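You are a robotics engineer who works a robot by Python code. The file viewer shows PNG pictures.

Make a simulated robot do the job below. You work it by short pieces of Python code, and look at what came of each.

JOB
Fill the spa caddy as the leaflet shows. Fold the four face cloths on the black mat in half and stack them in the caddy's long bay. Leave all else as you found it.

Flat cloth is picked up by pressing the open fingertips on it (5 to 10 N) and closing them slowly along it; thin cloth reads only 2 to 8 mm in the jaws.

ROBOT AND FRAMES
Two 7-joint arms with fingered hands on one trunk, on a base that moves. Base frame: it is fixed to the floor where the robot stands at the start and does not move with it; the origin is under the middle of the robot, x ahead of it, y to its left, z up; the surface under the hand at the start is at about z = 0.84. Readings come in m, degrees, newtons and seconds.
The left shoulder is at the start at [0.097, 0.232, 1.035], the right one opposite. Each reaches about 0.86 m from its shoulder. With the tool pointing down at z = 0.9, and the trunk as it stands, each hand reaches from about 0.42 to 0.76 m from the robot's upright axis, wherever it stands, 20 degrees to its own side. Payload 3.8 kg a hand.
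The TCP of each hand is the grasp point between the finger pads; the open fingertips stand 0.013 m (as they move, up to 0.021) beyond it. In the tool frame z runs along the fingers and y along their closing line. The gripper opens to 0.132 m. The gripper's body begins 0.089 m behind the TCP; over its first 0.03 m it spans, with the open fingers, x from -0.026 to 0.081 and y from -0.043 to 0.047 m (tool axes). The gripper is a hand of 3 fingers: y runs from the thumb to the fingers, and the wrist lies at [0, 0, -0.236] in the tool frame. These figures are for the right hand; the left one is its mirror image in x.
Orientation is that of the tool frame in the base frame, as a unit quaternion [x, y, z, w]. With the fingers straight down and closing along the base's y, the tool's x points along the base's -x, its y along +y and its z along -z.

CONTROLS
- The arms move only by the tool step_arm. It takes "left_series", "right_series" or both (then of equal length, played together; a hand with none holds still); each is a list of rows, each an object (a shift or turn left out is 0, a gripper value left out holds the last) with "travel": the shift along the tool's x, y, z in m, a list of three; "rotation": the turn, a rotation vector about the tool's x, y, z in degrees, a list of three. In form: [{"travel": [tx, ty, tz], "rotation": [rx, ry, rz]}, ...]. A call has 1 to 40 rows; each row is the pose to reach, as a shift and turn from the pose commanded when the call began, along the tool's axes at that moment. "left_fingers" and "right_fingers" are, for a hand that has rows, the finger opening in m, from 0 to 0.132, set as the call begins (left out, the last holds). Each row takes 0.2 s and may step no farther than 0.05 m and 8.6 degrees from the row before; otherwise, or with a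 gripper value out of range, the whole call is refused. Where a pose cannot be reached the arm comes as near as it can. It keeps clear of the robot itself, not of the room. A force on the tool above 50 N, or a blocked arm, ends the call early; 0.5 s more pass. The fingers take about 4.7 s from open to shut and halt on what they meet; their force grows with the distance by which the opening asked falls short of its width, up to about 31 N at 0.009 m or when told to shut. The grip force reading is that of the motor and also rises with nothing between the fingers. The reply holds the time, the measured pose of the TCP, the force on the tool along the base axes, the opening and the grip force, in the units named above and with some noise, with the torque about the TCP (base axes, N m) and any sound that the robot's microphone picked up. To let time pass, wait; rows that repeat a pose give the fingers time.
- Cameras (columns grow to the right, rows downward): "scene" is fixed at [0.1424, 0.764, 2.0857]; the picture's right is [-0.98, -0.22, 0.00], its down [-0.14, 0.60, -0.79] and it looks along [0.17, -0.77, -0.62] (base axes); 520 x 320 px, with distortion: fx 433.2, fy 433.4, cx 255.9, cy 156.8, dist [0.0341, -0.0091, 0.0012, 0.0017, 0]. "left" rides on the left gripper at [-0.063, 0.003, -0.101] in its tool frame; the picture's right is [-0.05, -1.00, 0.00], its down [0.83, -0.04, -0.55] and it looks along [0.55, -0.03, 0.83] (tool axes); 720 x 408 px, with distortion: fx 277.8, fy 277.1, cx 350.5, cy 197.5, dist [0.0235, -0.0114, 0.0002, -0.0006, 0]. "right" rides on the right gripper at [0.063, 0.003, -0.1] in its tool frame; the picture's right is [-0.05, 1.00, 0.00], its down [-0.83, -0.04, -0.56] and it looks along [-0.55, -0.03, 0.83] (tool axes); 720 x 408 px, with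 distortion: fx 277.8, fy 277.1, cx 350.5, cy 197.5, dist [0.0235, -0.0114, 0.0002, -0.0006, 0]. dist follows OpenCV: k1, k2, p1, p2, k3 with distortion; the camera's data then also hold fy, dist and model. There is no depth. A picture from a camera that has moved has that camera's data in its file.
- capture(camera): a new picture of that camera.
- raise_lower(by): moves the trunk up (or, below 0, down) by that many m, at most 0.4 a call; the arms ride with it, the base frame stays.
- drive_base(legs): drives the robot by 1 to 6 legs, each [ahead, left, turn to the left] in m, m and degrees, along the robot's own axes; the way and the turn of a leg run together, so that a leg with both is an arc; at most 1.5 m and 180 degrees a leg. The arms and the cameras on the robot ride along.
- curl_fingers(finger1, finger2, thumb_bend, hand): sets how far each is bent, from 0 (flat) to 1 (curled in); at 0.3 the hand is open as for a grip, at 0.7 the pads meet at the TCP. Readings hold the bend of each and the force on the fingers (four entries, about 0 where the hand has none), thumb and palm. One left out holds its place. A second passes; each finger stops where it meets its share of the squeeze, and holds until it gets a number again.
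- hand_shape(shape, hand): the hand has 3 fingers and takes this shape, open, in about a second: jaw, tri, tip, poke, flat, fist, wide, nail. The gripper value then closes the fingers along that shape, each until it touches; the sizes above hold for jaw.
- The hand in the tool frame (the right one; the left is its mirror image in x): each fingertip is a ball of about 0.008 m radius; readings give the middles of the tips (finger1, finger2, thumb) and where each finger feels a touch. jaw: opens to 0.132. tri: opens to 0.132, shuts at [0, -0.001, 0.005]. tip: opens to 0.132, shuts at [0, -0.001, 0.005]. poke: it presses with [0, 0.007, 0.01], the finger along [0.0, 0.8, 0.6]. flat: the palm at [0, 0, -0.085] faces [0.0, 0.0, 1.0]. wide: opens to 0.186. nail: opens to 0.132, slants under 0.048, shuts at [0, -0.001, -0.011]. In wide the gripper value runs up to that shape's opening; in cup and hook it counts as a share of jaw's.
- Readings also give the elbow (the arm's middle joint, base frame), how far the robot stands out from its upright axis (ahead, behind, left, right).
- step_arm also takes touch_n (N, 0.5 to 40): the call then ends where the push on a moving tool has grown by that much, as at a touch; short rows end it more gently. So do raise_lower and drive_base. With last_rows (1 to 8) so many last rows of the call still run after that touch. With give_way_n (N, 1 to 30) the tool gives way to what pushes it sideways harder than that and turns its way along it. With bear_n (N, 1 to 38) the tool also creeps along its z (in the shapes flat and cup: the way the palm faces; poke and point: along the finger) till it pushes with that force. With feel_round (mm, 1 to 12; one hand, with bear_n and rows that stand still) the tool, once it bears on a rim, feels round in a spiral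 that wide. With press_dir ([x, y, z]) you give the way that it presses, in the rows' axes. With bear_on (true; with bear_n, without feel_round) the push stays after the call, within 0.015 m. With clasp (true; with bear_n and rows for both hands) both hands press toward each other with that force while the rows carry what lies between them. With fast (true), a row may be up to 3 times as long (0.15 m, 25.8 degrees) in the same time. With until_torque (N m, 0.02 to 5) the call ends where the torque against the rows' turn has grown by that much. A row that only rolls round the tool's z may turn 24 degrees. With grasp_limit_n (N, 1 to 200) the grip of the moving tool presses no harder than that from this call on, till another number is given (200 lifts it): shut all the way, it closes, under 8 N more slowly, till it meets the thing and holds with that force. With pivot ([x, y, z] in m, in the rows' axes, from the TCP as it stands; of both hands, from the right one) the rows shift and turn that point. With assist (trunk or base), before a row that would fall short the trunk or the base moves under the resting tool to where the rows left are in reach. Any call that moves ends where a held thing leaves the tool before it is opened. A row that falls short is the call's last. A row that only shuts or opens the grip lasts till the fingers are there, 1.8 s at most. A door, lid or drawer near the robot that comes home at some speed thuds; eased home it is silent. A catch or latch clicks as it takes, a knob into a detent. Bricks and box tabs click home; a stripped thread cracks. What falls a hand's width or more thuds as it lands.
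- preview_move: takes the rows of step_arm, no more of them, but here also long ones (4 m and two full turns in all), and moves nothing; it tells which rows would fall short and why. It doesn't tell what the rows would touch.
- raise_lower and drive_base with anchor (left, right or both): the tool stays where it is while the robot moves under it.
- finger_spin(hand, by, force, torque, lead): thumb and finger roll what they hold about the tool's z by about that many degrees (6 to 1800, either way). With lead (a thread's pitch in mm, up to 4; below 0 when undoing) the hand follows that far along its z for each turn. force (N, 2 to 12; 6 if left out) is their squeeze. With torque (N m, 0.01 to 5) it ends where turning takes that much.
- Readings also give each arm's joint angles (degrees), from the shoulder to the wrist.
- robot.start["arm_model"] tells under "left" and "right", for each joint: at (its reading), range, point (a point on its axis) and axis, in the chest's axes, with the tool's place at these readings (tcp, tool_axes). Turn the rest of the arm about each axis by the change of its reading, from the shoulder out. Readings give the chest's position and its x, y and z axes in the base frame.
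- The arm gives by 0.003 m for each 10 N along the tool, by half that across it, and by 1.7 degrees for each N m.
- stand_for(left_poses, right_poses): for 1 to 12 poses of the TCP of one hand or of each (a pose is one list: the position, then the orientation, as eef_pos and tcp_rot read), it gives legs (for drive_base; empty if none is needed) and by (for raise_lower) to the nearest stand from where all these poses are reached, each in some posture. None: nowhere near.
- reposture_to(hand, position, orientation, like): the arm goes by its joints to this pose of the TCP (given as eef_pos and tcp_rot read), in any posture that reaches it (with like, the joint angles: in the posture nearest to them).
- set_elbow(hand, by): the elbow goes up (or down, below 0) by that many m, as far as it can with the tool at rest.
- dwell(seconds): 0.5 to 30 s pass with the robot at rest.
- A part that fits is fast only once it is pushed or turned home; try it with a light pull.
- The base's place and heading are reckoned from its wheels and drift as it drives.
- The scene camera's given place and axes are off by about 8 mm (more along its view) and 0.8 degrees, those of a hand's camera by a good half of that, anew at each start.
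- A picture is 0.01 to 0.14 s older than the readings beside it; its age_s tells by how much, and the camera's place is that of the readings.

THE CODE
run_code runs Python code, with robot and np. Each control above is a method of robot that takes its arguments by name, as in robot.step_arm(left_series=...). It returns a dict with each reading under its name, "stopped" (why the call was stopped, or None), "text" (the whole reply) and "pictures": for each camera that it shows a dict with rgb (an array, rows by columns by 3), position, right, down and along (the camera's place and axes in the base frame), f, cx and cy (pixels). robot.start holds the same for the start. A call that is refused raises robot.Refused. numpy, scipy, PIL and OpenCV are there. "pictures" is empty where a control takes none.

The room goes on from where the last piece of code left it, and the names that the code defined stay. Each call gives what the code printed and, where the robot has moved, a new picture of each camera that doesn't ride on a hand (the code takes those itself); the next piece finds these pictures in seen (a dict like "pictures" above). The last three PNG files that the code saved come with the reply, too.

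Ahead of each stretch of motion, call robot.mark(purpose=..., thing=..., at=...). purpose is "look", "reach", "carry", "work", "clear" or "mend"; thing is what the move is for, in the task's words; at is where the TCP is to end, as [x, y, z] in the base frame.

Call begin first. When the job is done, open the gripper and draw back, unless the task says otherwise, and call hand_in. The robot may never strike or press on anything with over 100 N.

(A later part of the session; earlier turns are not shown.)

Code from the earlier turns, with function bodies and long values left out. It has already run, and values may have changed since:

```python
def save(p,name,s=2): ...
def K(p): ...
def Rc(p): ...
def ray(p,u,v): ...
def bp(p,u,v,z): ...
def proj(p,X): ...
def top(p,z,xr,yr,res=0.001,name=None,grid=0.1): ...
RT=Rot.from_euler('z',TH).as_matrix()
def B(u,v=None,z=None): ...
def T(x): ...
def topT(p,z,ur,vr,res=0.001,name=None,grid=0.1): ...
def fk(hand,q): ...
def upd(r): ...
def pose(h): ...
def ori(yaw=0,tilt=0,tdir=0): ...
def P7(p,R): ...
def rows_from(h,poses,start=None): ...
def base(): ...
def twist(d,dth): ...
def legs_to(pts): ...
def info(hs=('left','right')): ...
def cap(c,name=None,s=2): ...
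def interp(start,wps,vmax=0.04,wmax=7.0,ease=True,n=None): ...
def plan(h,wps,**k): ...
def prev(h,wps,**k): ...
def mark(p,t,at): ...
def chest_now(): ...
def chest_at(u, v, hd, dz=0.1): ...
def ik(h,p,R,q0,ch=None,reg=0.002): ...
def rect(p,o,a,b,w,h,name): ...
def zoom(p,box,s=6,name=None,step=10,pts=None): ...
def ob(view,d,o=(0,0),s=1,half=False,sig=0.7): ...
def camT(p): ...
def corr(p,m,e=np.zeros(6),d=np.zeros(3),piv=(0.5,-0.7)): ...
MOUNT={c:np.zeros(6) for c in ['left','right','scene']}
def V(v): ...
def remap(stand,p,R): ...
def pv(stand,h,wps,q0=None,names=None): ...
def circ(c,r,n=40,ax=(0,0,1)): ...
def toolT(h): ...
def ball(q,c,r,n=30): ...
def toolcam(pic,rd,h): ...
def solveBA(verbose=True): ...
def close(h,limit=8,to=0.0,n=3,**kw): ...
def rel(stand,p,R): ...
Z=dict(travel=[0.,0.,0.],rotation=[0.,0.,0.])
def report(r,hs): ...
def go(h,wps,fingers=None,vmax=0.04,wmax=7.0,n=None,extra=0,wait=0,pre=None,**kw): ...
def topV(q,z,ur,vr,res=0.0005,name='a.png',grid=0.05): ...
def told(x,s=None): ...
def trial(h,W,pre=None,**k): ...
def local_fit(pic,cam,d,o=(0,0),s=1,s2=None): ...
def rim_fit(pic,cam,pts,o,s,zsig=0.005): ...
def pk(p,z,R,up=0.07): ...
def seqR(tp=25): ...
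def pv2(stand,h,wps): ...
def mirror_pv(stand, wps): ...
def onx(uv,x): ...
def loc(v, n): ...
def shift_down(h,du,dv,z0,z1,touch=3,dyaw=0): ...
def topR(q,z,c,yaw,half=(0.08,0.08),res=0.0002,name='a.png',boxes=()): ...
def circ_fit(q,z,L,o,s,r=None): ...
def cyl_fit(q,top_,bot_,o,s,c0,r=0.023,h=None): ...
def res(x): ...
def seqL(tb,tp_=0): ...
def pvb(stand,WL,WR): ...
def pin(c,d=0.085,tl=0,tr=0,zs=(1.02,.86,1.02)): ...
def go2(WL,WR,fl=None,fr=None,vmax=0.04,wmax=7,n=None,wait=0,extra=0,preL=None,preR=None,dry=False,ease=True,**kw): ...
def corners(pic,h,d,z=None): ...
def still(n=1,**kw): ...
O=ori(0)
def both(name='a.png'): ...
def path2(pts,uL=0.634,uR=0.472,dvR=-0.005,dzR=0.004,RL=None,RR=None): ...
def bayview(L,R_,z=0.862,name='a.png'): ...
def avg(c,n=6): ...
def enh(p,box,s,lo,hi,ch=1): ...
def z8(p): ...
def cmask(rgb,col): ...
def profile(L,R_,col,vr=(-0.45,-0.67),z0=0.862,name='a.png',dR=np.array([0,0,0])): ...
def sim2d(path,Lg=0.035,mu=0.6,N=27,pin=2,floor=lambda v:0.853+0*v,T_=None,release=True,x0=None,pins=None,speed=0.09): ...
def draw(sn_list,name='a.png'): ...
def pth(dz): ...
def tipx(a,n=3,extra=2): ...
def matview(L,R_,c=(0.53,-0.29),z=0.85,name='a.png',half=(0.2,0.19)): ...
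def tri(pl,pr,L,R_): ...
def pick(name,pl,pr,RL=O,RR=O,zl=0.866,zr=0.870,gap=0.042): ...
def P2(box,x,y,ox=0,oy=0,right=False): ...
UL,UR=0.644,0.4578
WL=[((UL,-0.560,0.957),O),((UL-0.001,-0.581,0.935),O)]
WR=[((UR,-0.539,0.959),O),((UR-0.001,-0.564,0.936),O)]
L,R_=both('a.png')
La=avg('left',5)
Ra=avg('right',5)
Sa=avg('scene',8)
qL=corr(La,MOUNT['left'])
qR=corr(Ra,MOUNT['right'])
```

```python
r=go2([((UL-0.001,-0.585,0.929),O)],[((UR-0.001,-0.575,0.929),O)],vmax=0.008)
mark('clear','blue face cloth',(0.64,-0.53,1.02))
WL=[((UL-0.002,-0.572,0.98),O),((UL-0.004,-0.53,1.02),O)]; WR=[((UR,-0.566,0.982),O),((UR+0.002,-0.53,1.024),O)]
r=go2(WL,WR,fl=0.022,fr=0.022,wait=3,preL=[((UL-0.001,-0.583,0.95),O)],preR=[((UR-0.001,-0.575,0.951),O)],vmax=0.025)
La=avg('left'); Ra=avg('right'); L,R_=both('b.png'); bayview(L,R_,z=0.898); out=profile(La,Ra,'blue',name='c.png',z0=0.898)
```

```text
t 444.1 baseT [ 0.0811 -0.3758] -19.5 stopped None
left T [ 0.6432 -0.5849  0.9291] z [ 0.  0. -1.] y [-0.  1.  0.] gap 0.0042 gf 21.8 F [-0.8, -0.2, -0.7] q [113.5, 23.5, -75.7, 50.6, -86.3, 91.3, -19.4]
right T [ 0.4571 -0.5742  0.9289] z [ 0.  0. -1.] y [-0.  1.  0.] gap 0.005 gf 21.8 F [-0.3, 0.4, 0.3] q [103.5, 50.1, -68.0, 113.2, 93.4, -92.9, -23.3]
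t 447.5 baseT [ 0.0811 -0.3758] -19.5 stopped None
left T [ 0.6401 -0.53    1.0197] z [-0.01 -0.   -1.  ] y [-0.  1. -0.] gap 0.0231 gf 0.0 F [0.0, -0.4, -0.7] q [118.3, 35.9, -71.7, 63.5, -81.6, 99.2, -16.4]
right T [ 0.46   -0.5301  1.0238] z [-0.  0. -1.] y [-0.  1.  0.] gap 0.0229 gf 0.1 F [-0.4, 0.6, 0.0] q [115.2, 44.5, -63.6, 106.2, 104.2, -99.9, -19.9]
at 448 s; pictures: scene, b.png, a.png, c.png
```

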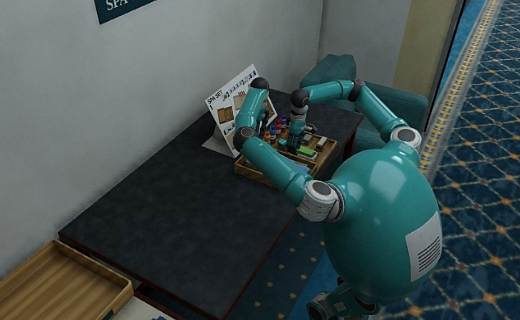

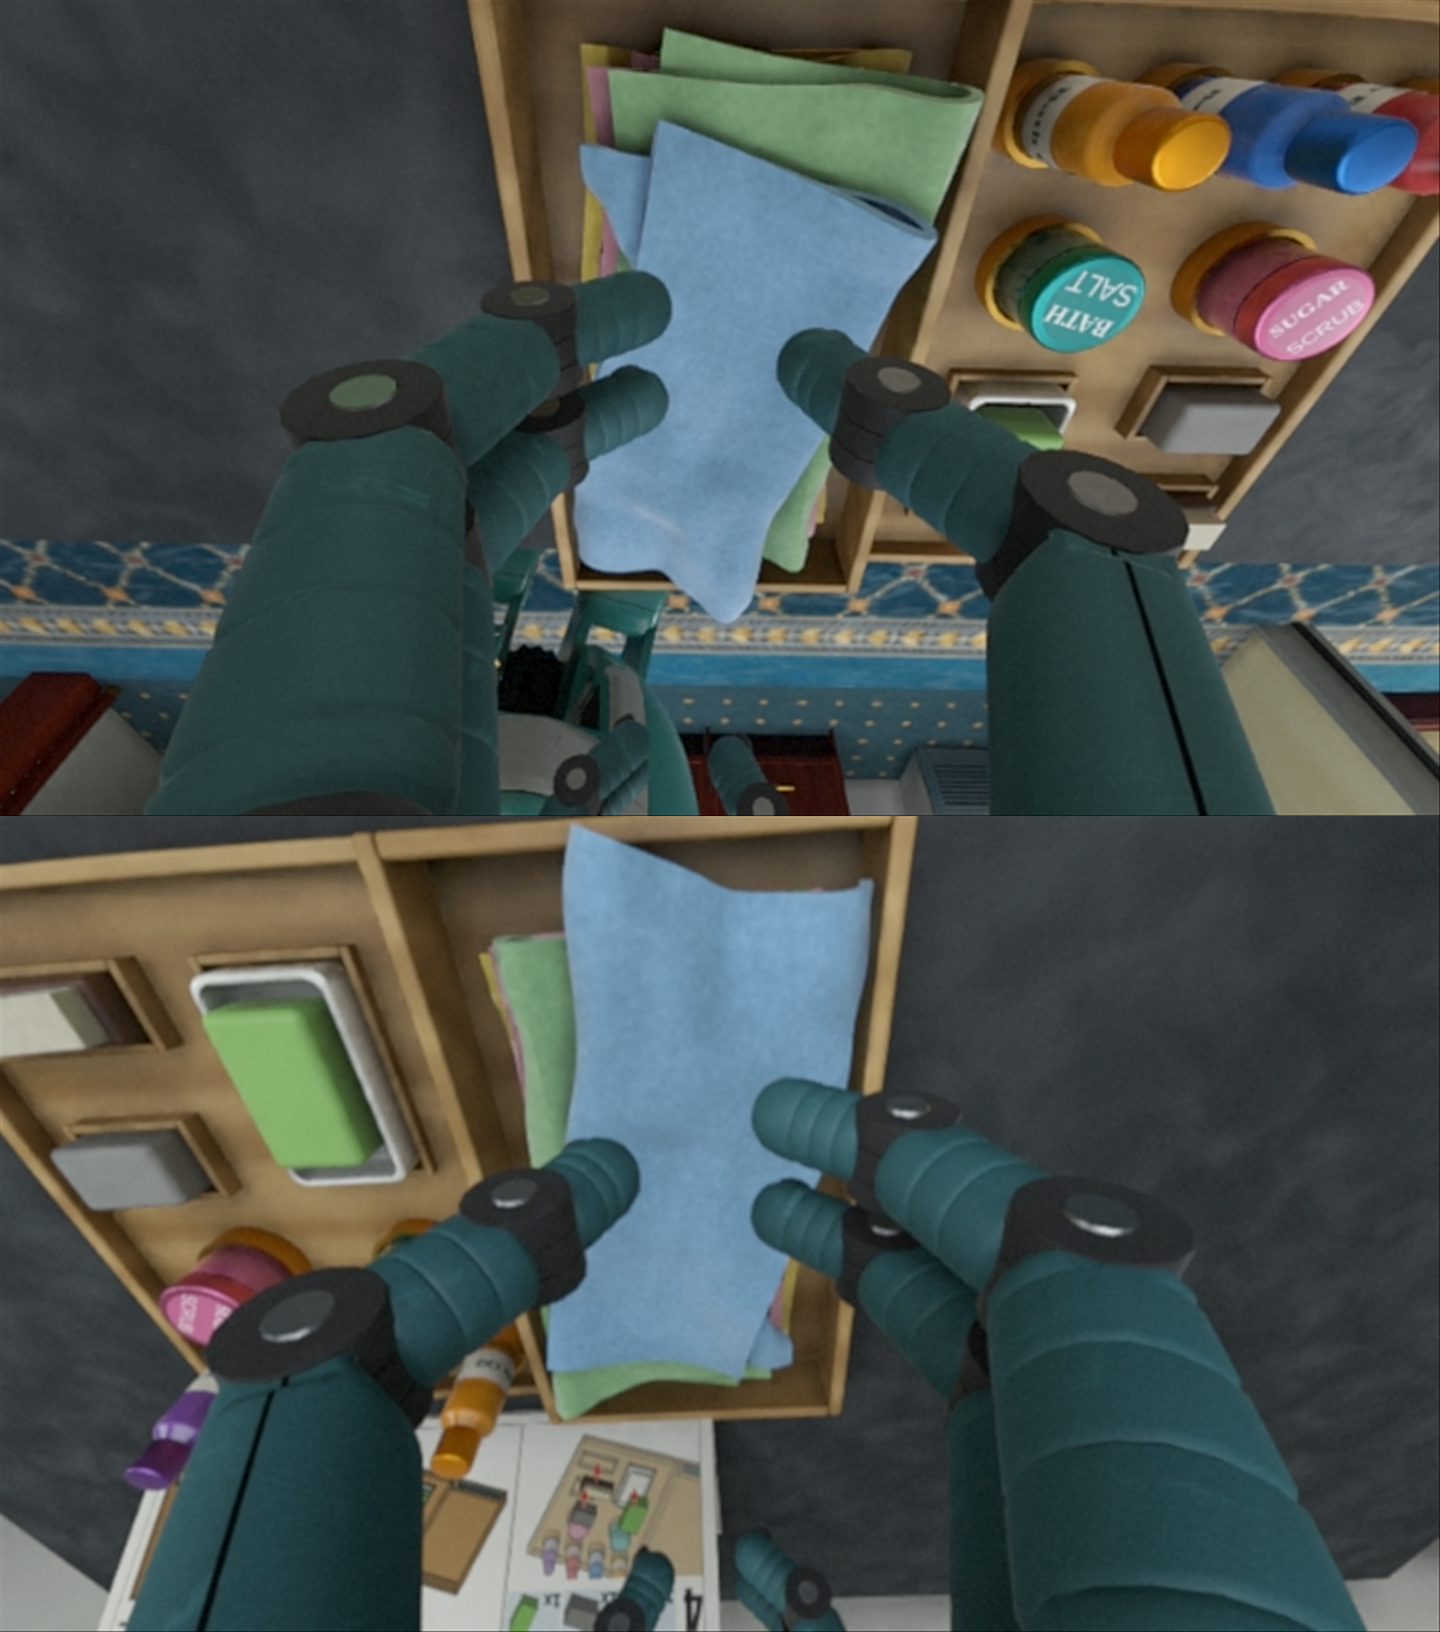

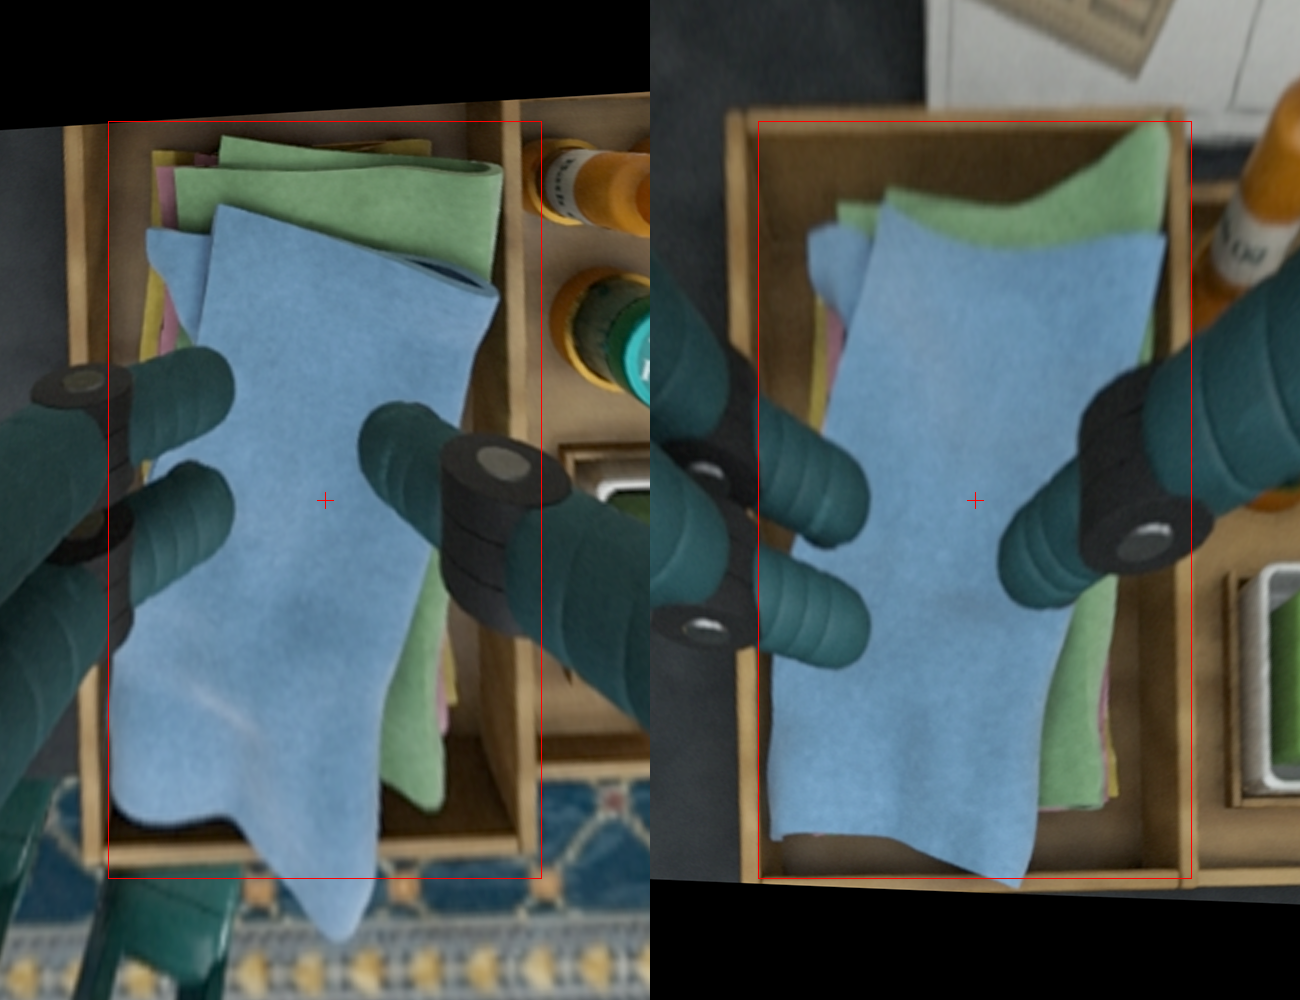

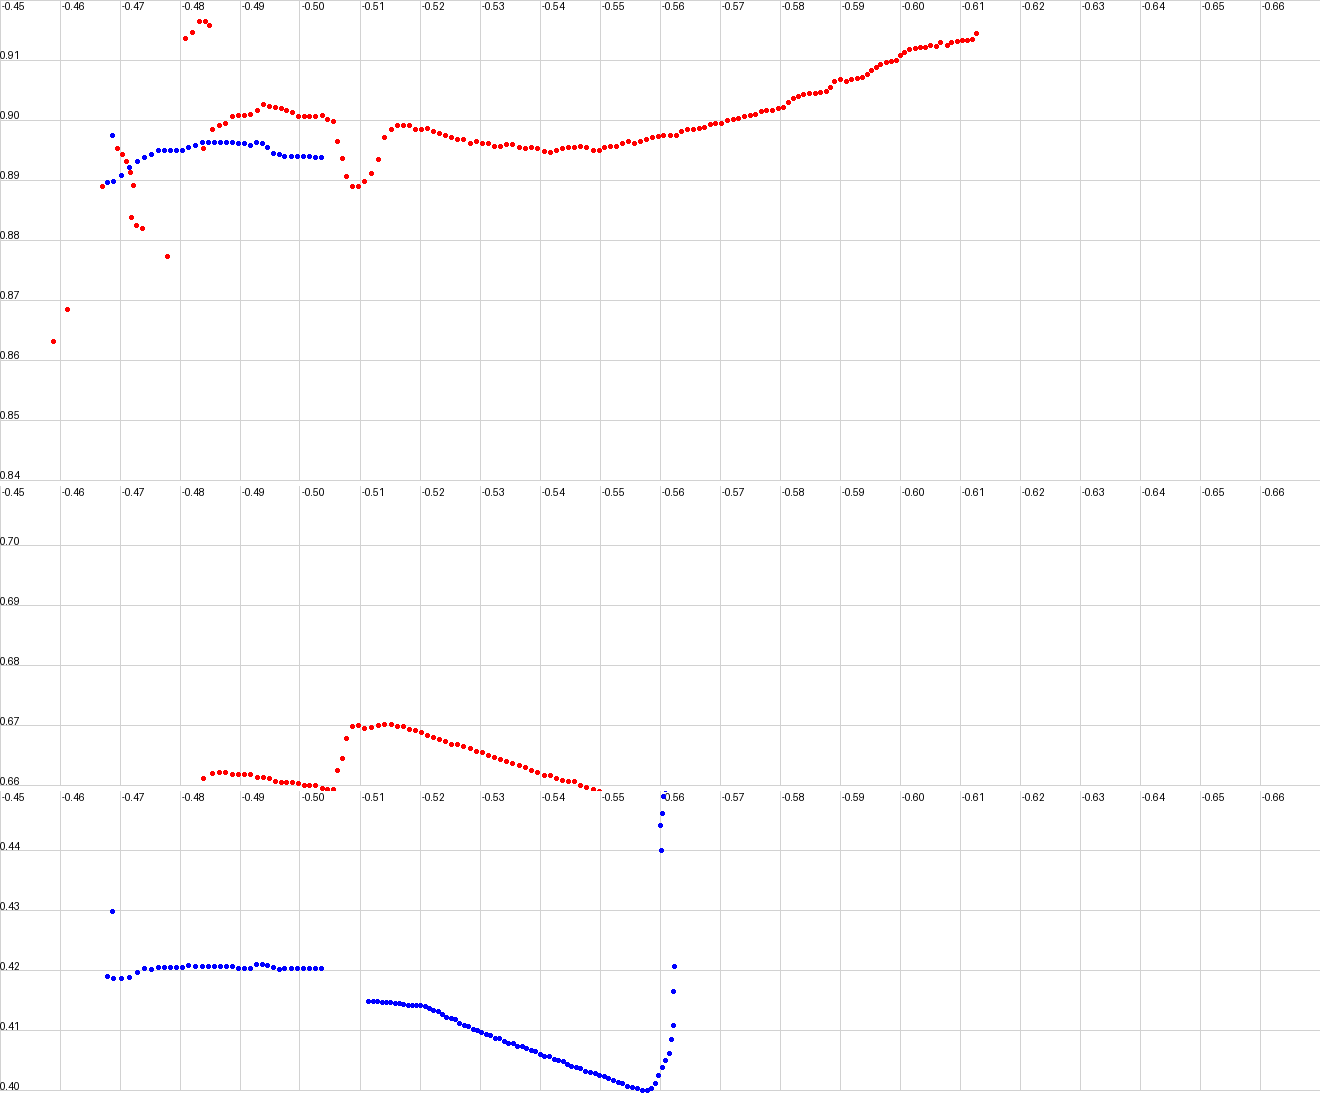

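```python
for nm,a,b in [('near fold corner',(727,622),(572,827)),('far fold corner',(936,235),(549,1366)),('far top corner',(660,122),(742,1378)),('far bottom corner',(582,146),(792,1363)),('near edge kink',(665,573),(725,890)),('green near fold',(795,571),(497,940)),('green far fold',(980,92),(565,1417))]:
    X,e=tri(a,b,La,Ra); print(nm,X.round(4),round(e,4))
zoom(z8(Ra),(220,0,460,150),6,name='a.png'); zoom(z8(La),(270,210,430,320),8,name='b.png')
Sa=avg('scene',8); zoom(z8(Sa),(225,125,335,200),11,name='c.png')
```

```text
near fold corner [ 0.3995 -0.5607  0.914 ] 0.0102
far fold corner [ 0.6402 -0.6172  0.9124] 0.0058
far top corner [ 0.6715 -0.5114  0.9004] 0.0038
far bottom corner [ 0.6617 -0.4825  0.8987] 0.0028
near edge kink [ 0.4191 -0.518   0.8939] 0.0027
green near fold [ 0.4309 -0.5976  0.8997] 0.0061
green far fold [ 0.6875 -0.6176  0.9109] 0.0045
at 448 s; pictures: a.png, b.png, c.png
```

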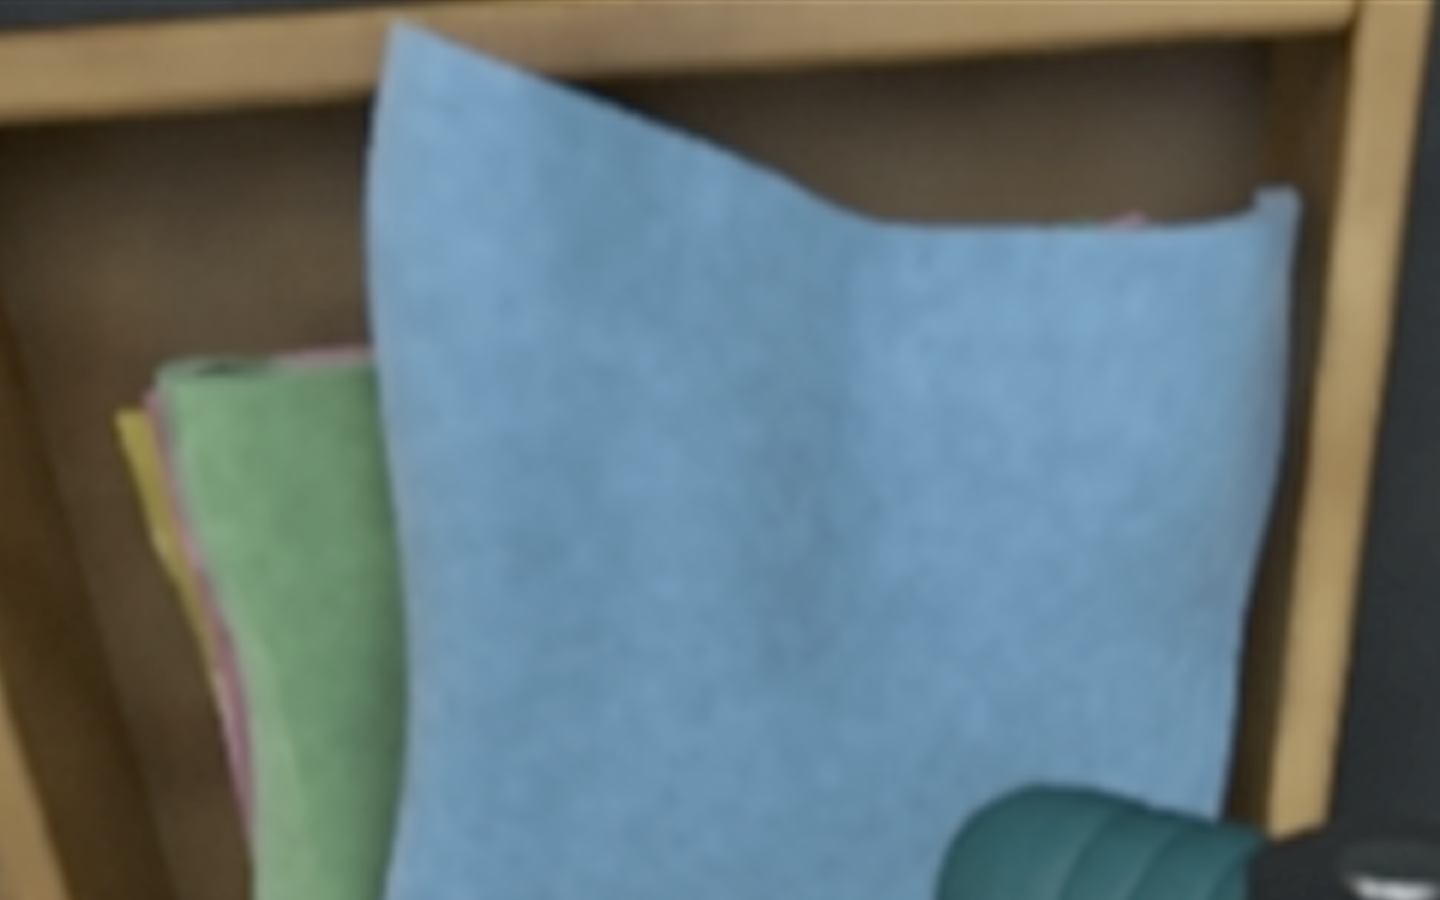

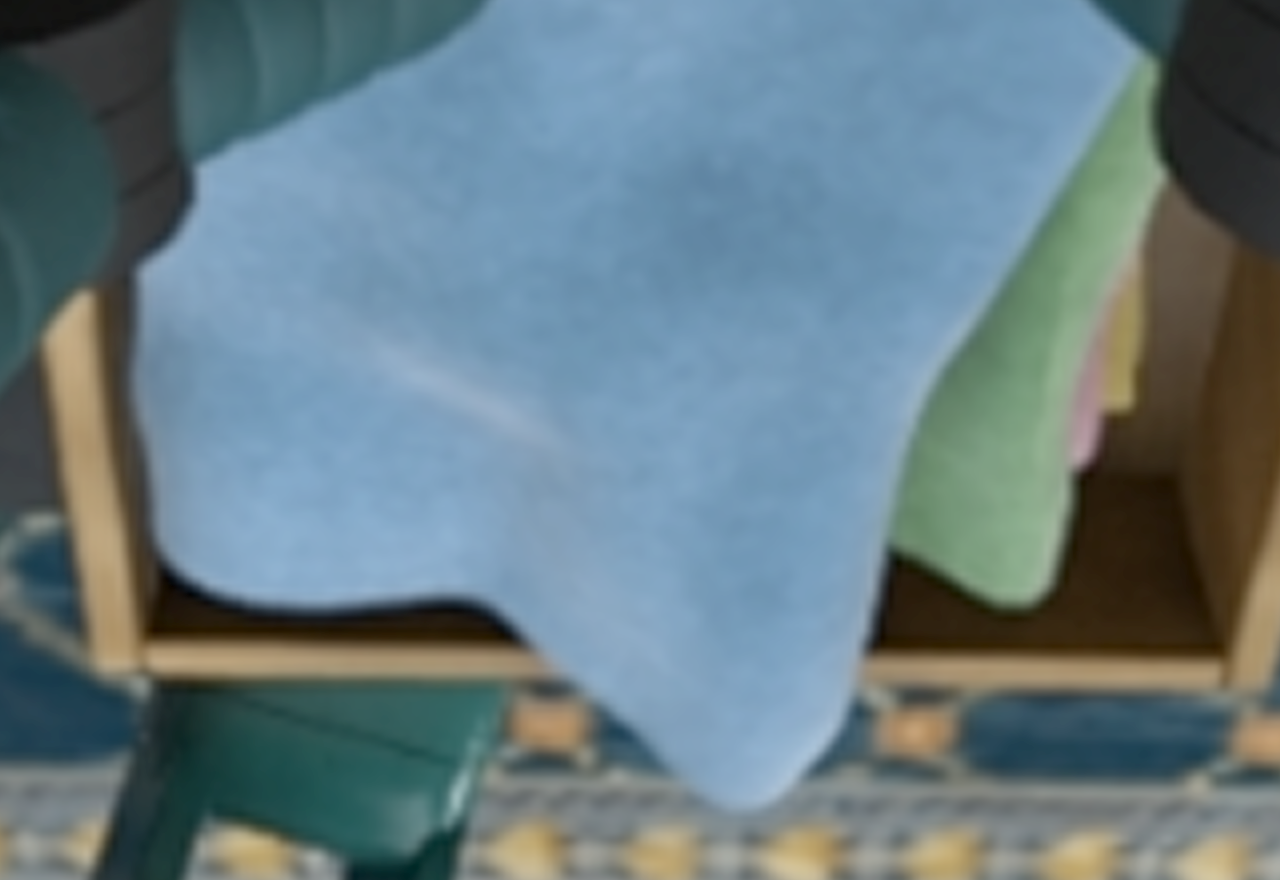

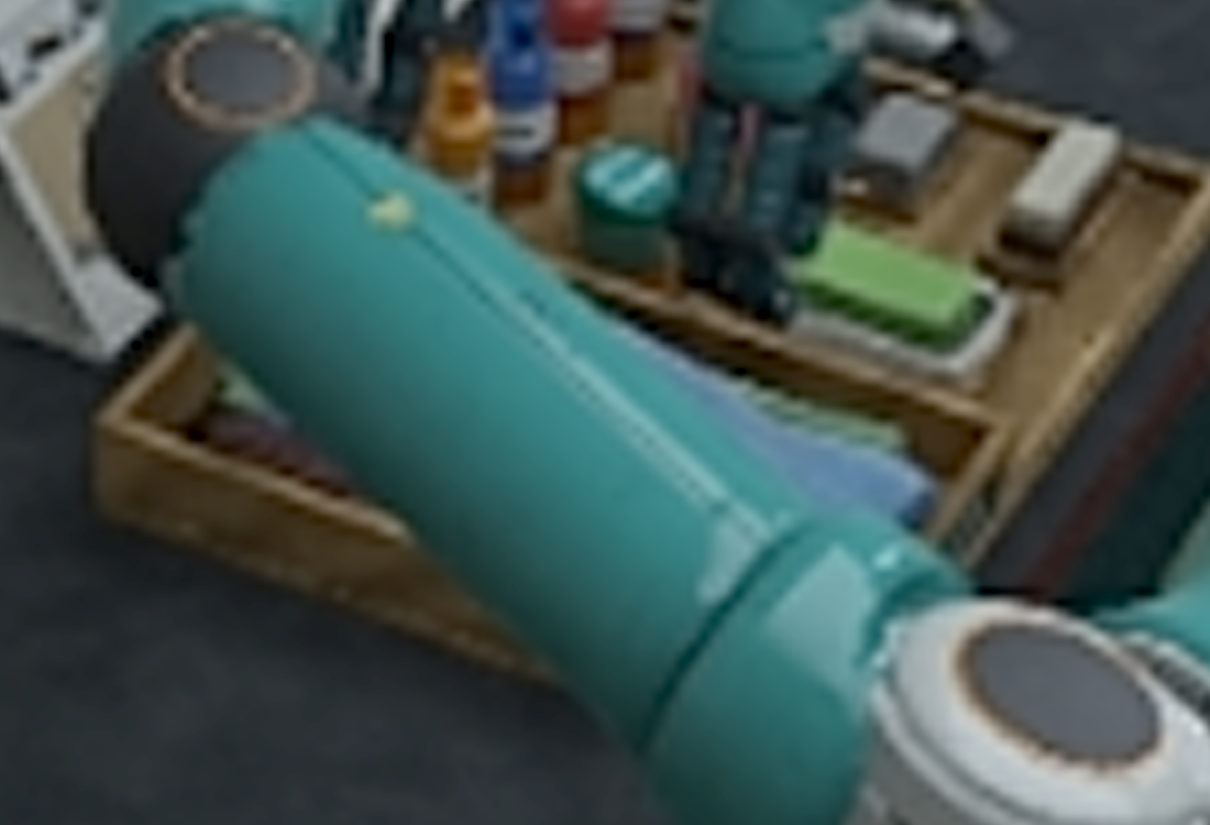

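```python
RM=ori(-6)
rows=rows_from('right',[(B((0.422,-0.561,0.95)),RM),(B((0.422,-0.561,0.905)),RM),(B((0.44,-0.603,0.92)),ori(4))])
t=robot.preview_move(right_series=rows)['text']; print(t[:300])
if 'would fall short' not in t:
    mark('mend','blue face cloth',(0.422,-0.561,0.907))
    r=go('right',[((0.428,-0.555,0.985),RM),((0.422,-0.561,0.942),RM)],fingers=0.04,vmax=0.02)
    La=avg('left',3); Ra=avg('right',3); L,R_=both('b.png'); bayview(L,R_,z=0.903)
```

```text
every row is in reach
right fingertips at the last pose, as now bent (base frame): [[0.242, -0.683, 0.915], [0.265, -0.688, 0.915], [0.245, -0.723, 0.916]]
t 449.7 baseT [ 0.0811 -0.3758] -19.5 stopped None
right T [ 0.4222 -0.5608  0.9422] z [-0.  0. -1.] y [0.1  0.99 0.  ] gap 0.0399 gf 0.1 F [-0.7, 0.7, 0.2] q [105.1, 51.1, -66.9, 120.2, 96.4, -93.4, -10.6]
at 450 s; pictures: scene, b.png, a.png
```

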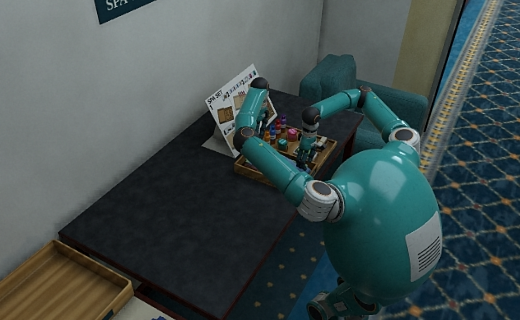

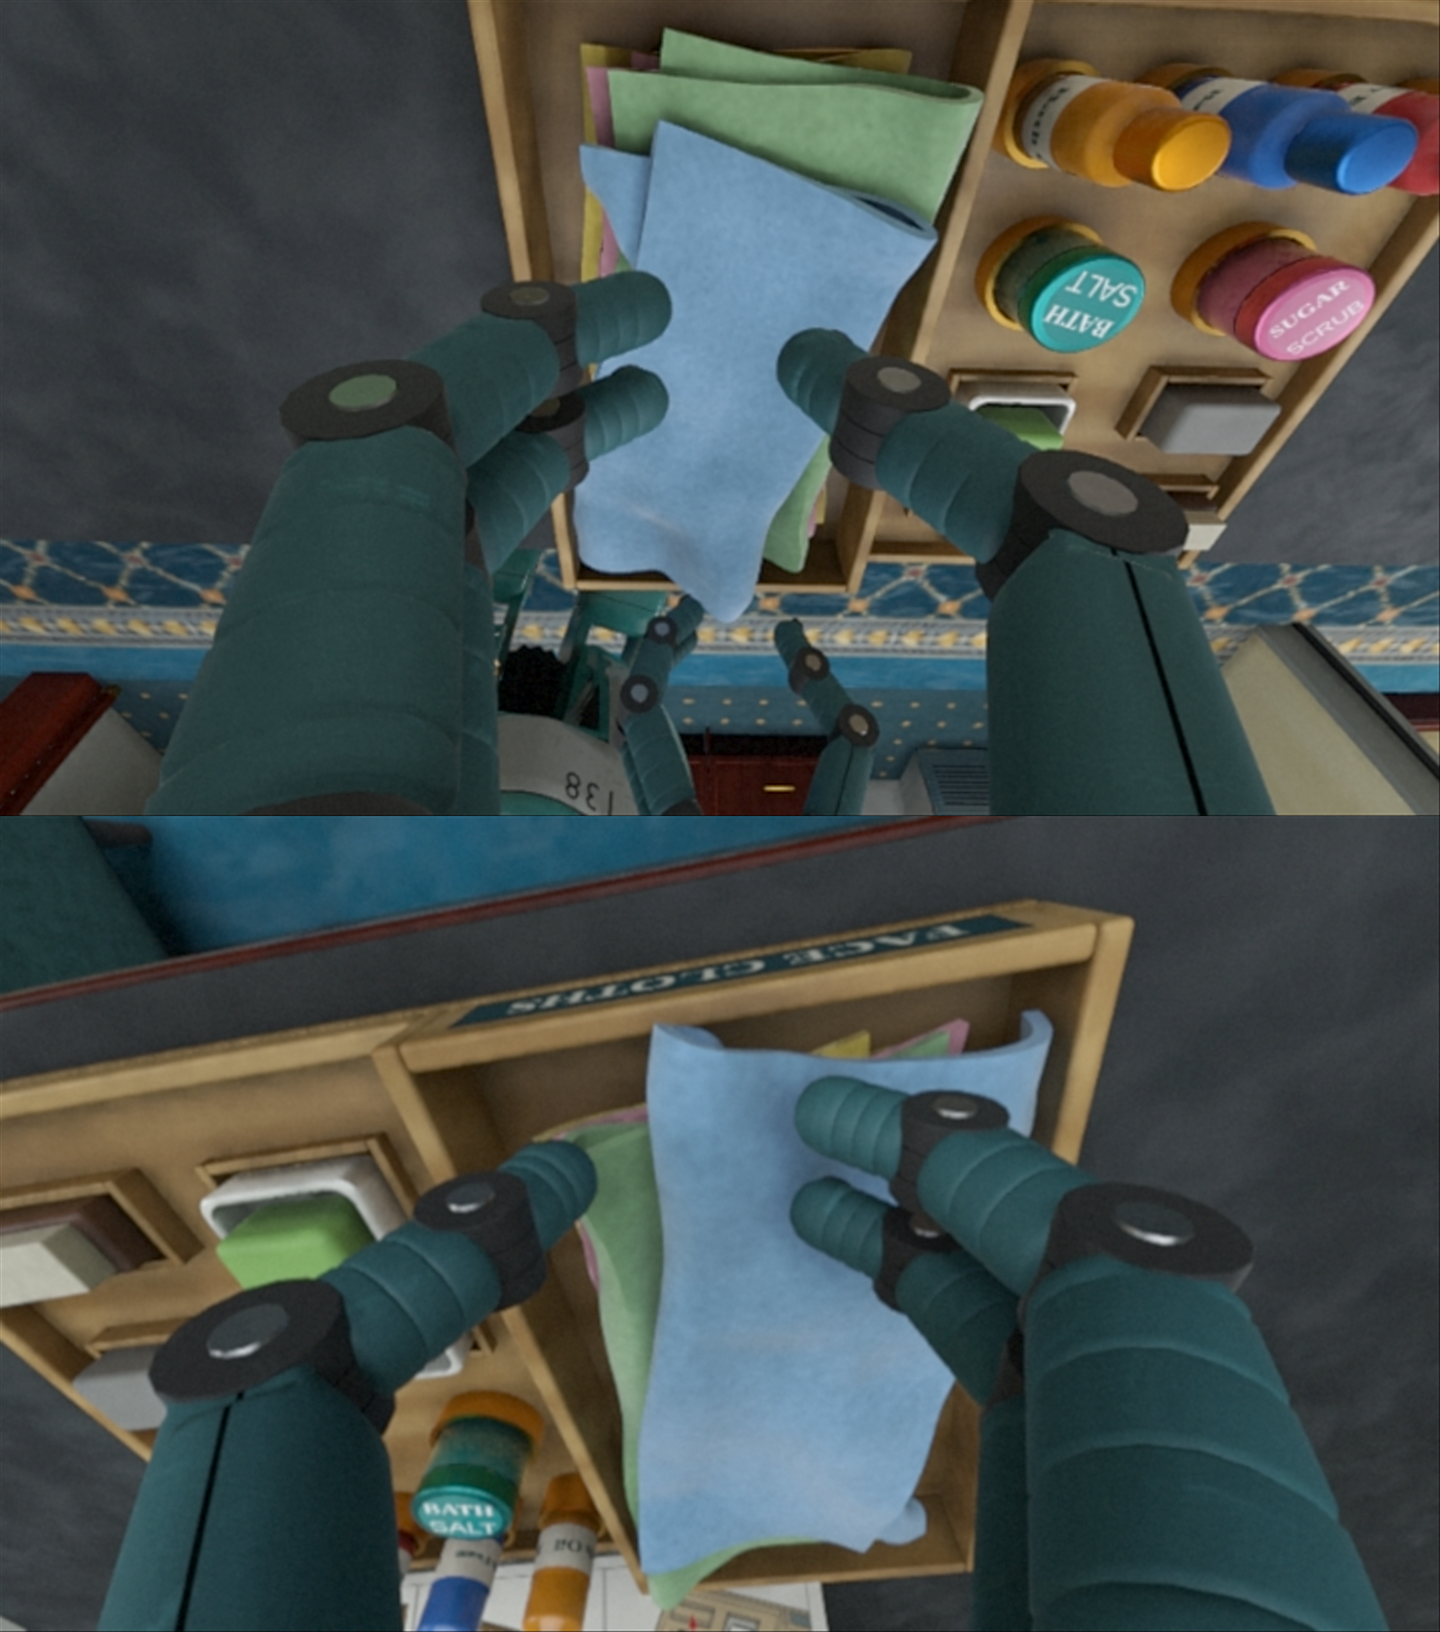

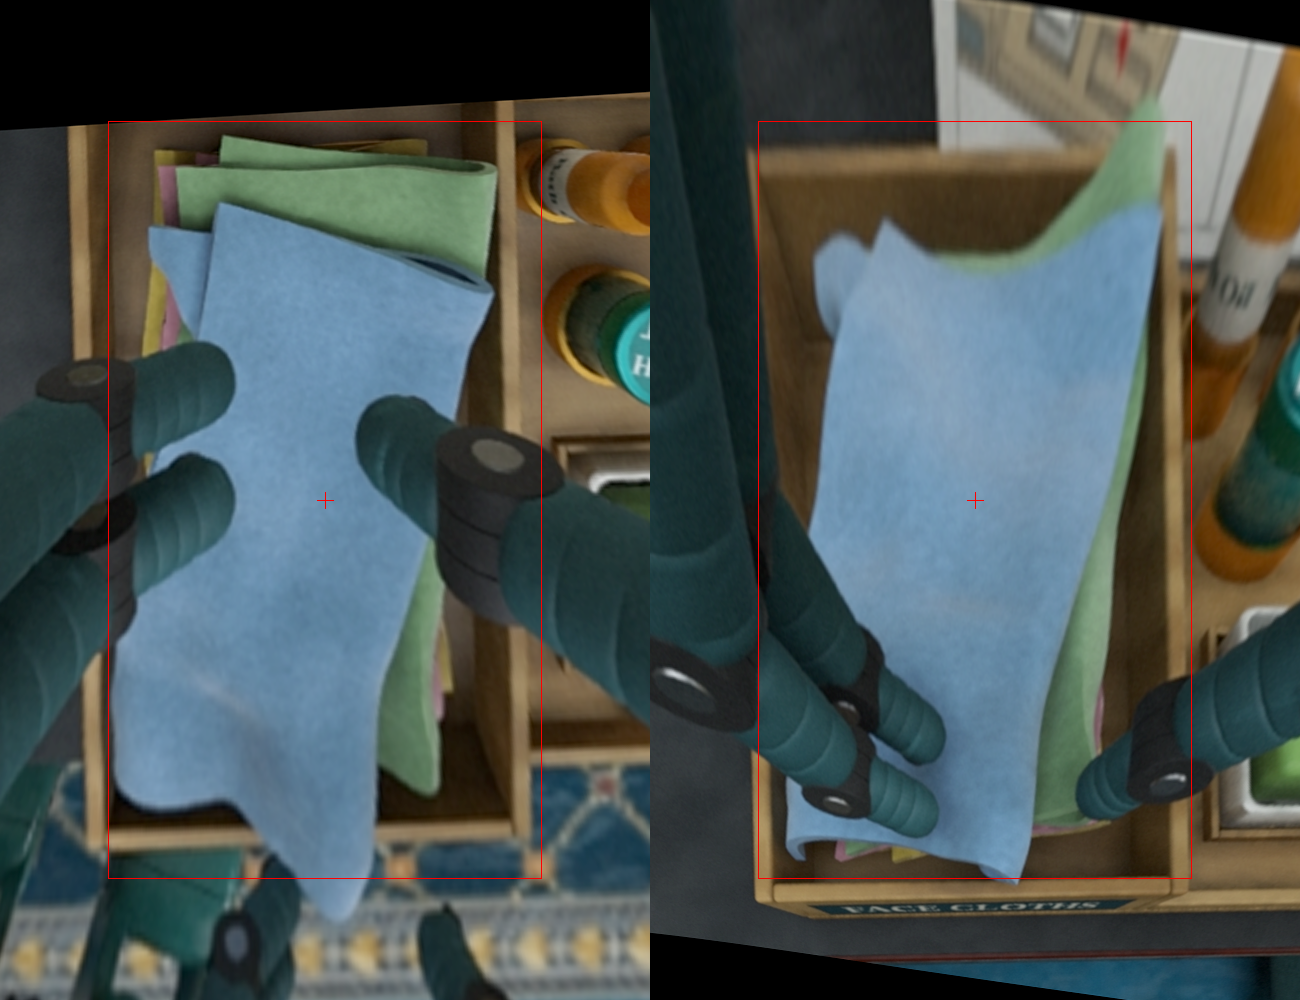

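```python
qR=corr(Ra,MOUNT['right'])
p1,R1_=pose('right'); p1T=np.array([0.4222,-0.5608,0.9422]); p0T=np.array([0.46,-0.5301,1.0238])
Rd=(RT.T@O)@(RT.T@R1_).T
q0=dict(qR); q0['position']=p0T+Rd@(np.array(qR['position'])-p1T)
for k in ('right','down','along'): q0[k]=Rd@np.array(qR[k])
def tri2(qa,pa,qb,pb):
    a,b=np.array(qa['position']),np.array(qb['position']); d1=ray(qa,*pa); d2=ray(qb,*pb); t=np.linalg.lstsq(np.stack([d1,-d2],1),b-a,rcond=None)[0]
    return ((a+d1*t[0]+b+d2*t[1])/2).round(4), round(np.linalg.norm(a+d1*t[0]-b-d2*t[1]),4)
print('tip',tri2(q0,(220+1278/6,188/6),qR,(1030/2,(1012-816)/2)))
print('crest',tri2(q0,(220+398/6,20/6),qR,(655/2,(1025-816)/2)))
print('pink corner',tri2(q0,(220+1138/6,213/6),qR,(965/2,(1020-816)/2)))
zoom(z8(Ra),(290,70,550,190),5,name='a.png')
```

```text
tip (array([ 0.4192, -0.4664,  0.877 ]), np.float64(0.0007))
crest (array([ 0.3985, -0.5667,  0.9104]), np.float64(0.0011))
pink corner (array([ 0.4212, -0.482 ,  0.8711]), np.float64(0.0005))
at 450 s; pictures: a.png
```

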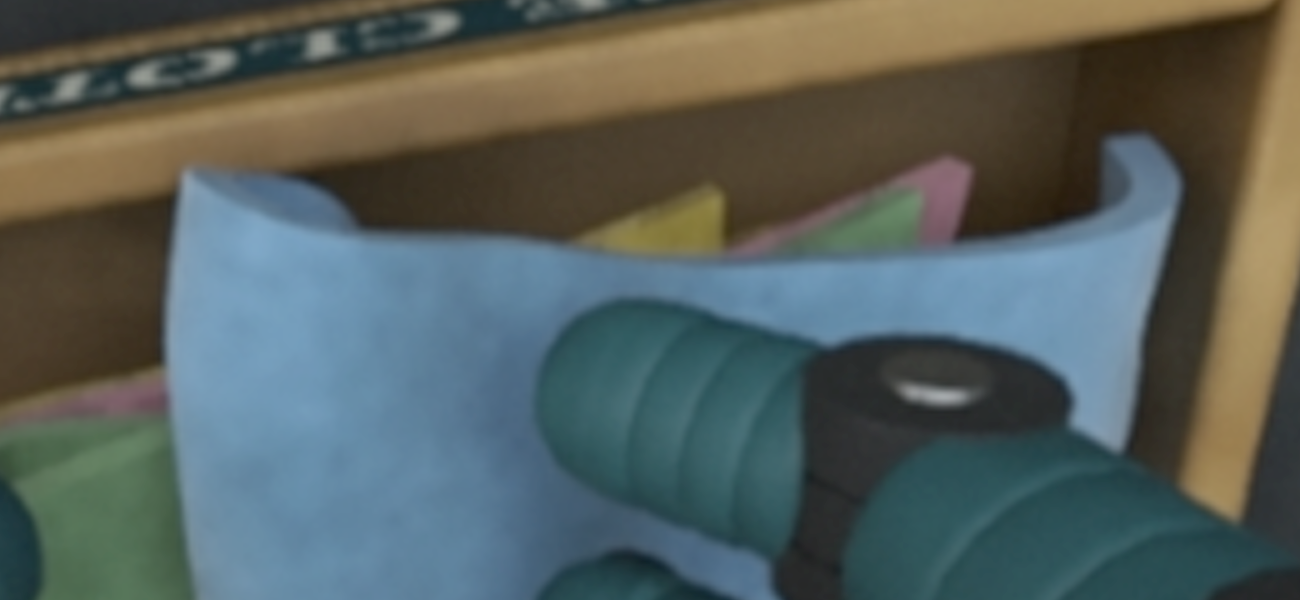

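```python
r=go('right',[((0.421,-0.562,0.9065),RM)],vmax=0.01,touch_n=3)
Ra1=cap('right')
r=upd(robot.step_arm(right_series=[Z]*8,right_fingers=0.0,grasp_limit_n=16)); report(r,['right']); print(r['right_fingertips'])
L,R_=both('b.png'); zoom(Ra1,(200,70,600,300),3,name='a.png')
```

```text
t 451.7 baseT [ 0.0811 -0.3758] -19.5 stopped None
right T [ 0.4214 -0.5622  0.9066] z [-0.  0. -1.] y [0.1  0.99 0.  ] gap 0.0399 gf 0.0 F [-0.1, 0.4, 0.3] q [102.3, 50.7, -70.4, 121.0, 91.9, -90.2, -10.5]
t 455.8 baseT [ 0.0811 -0.3758] -19.5 stopped None
right T [ 0.4213 -0.562   0.9066] z [-0.  0. -1.] y [0.1  0.99 0.  ] gap 0.0 gf 14.9 F [0.1, 0.7, 0.4] q [102.3, 50.7, -70.4, 121.0, 91.9, -90.2, -10.5]
[[0.0109, 0.0061, 0.006], [-0.0122, 0.008, 0.007], [-0.0004, -0.011, 0.0051]]
at 456 s; pictures: scene, b.png, a.png
```

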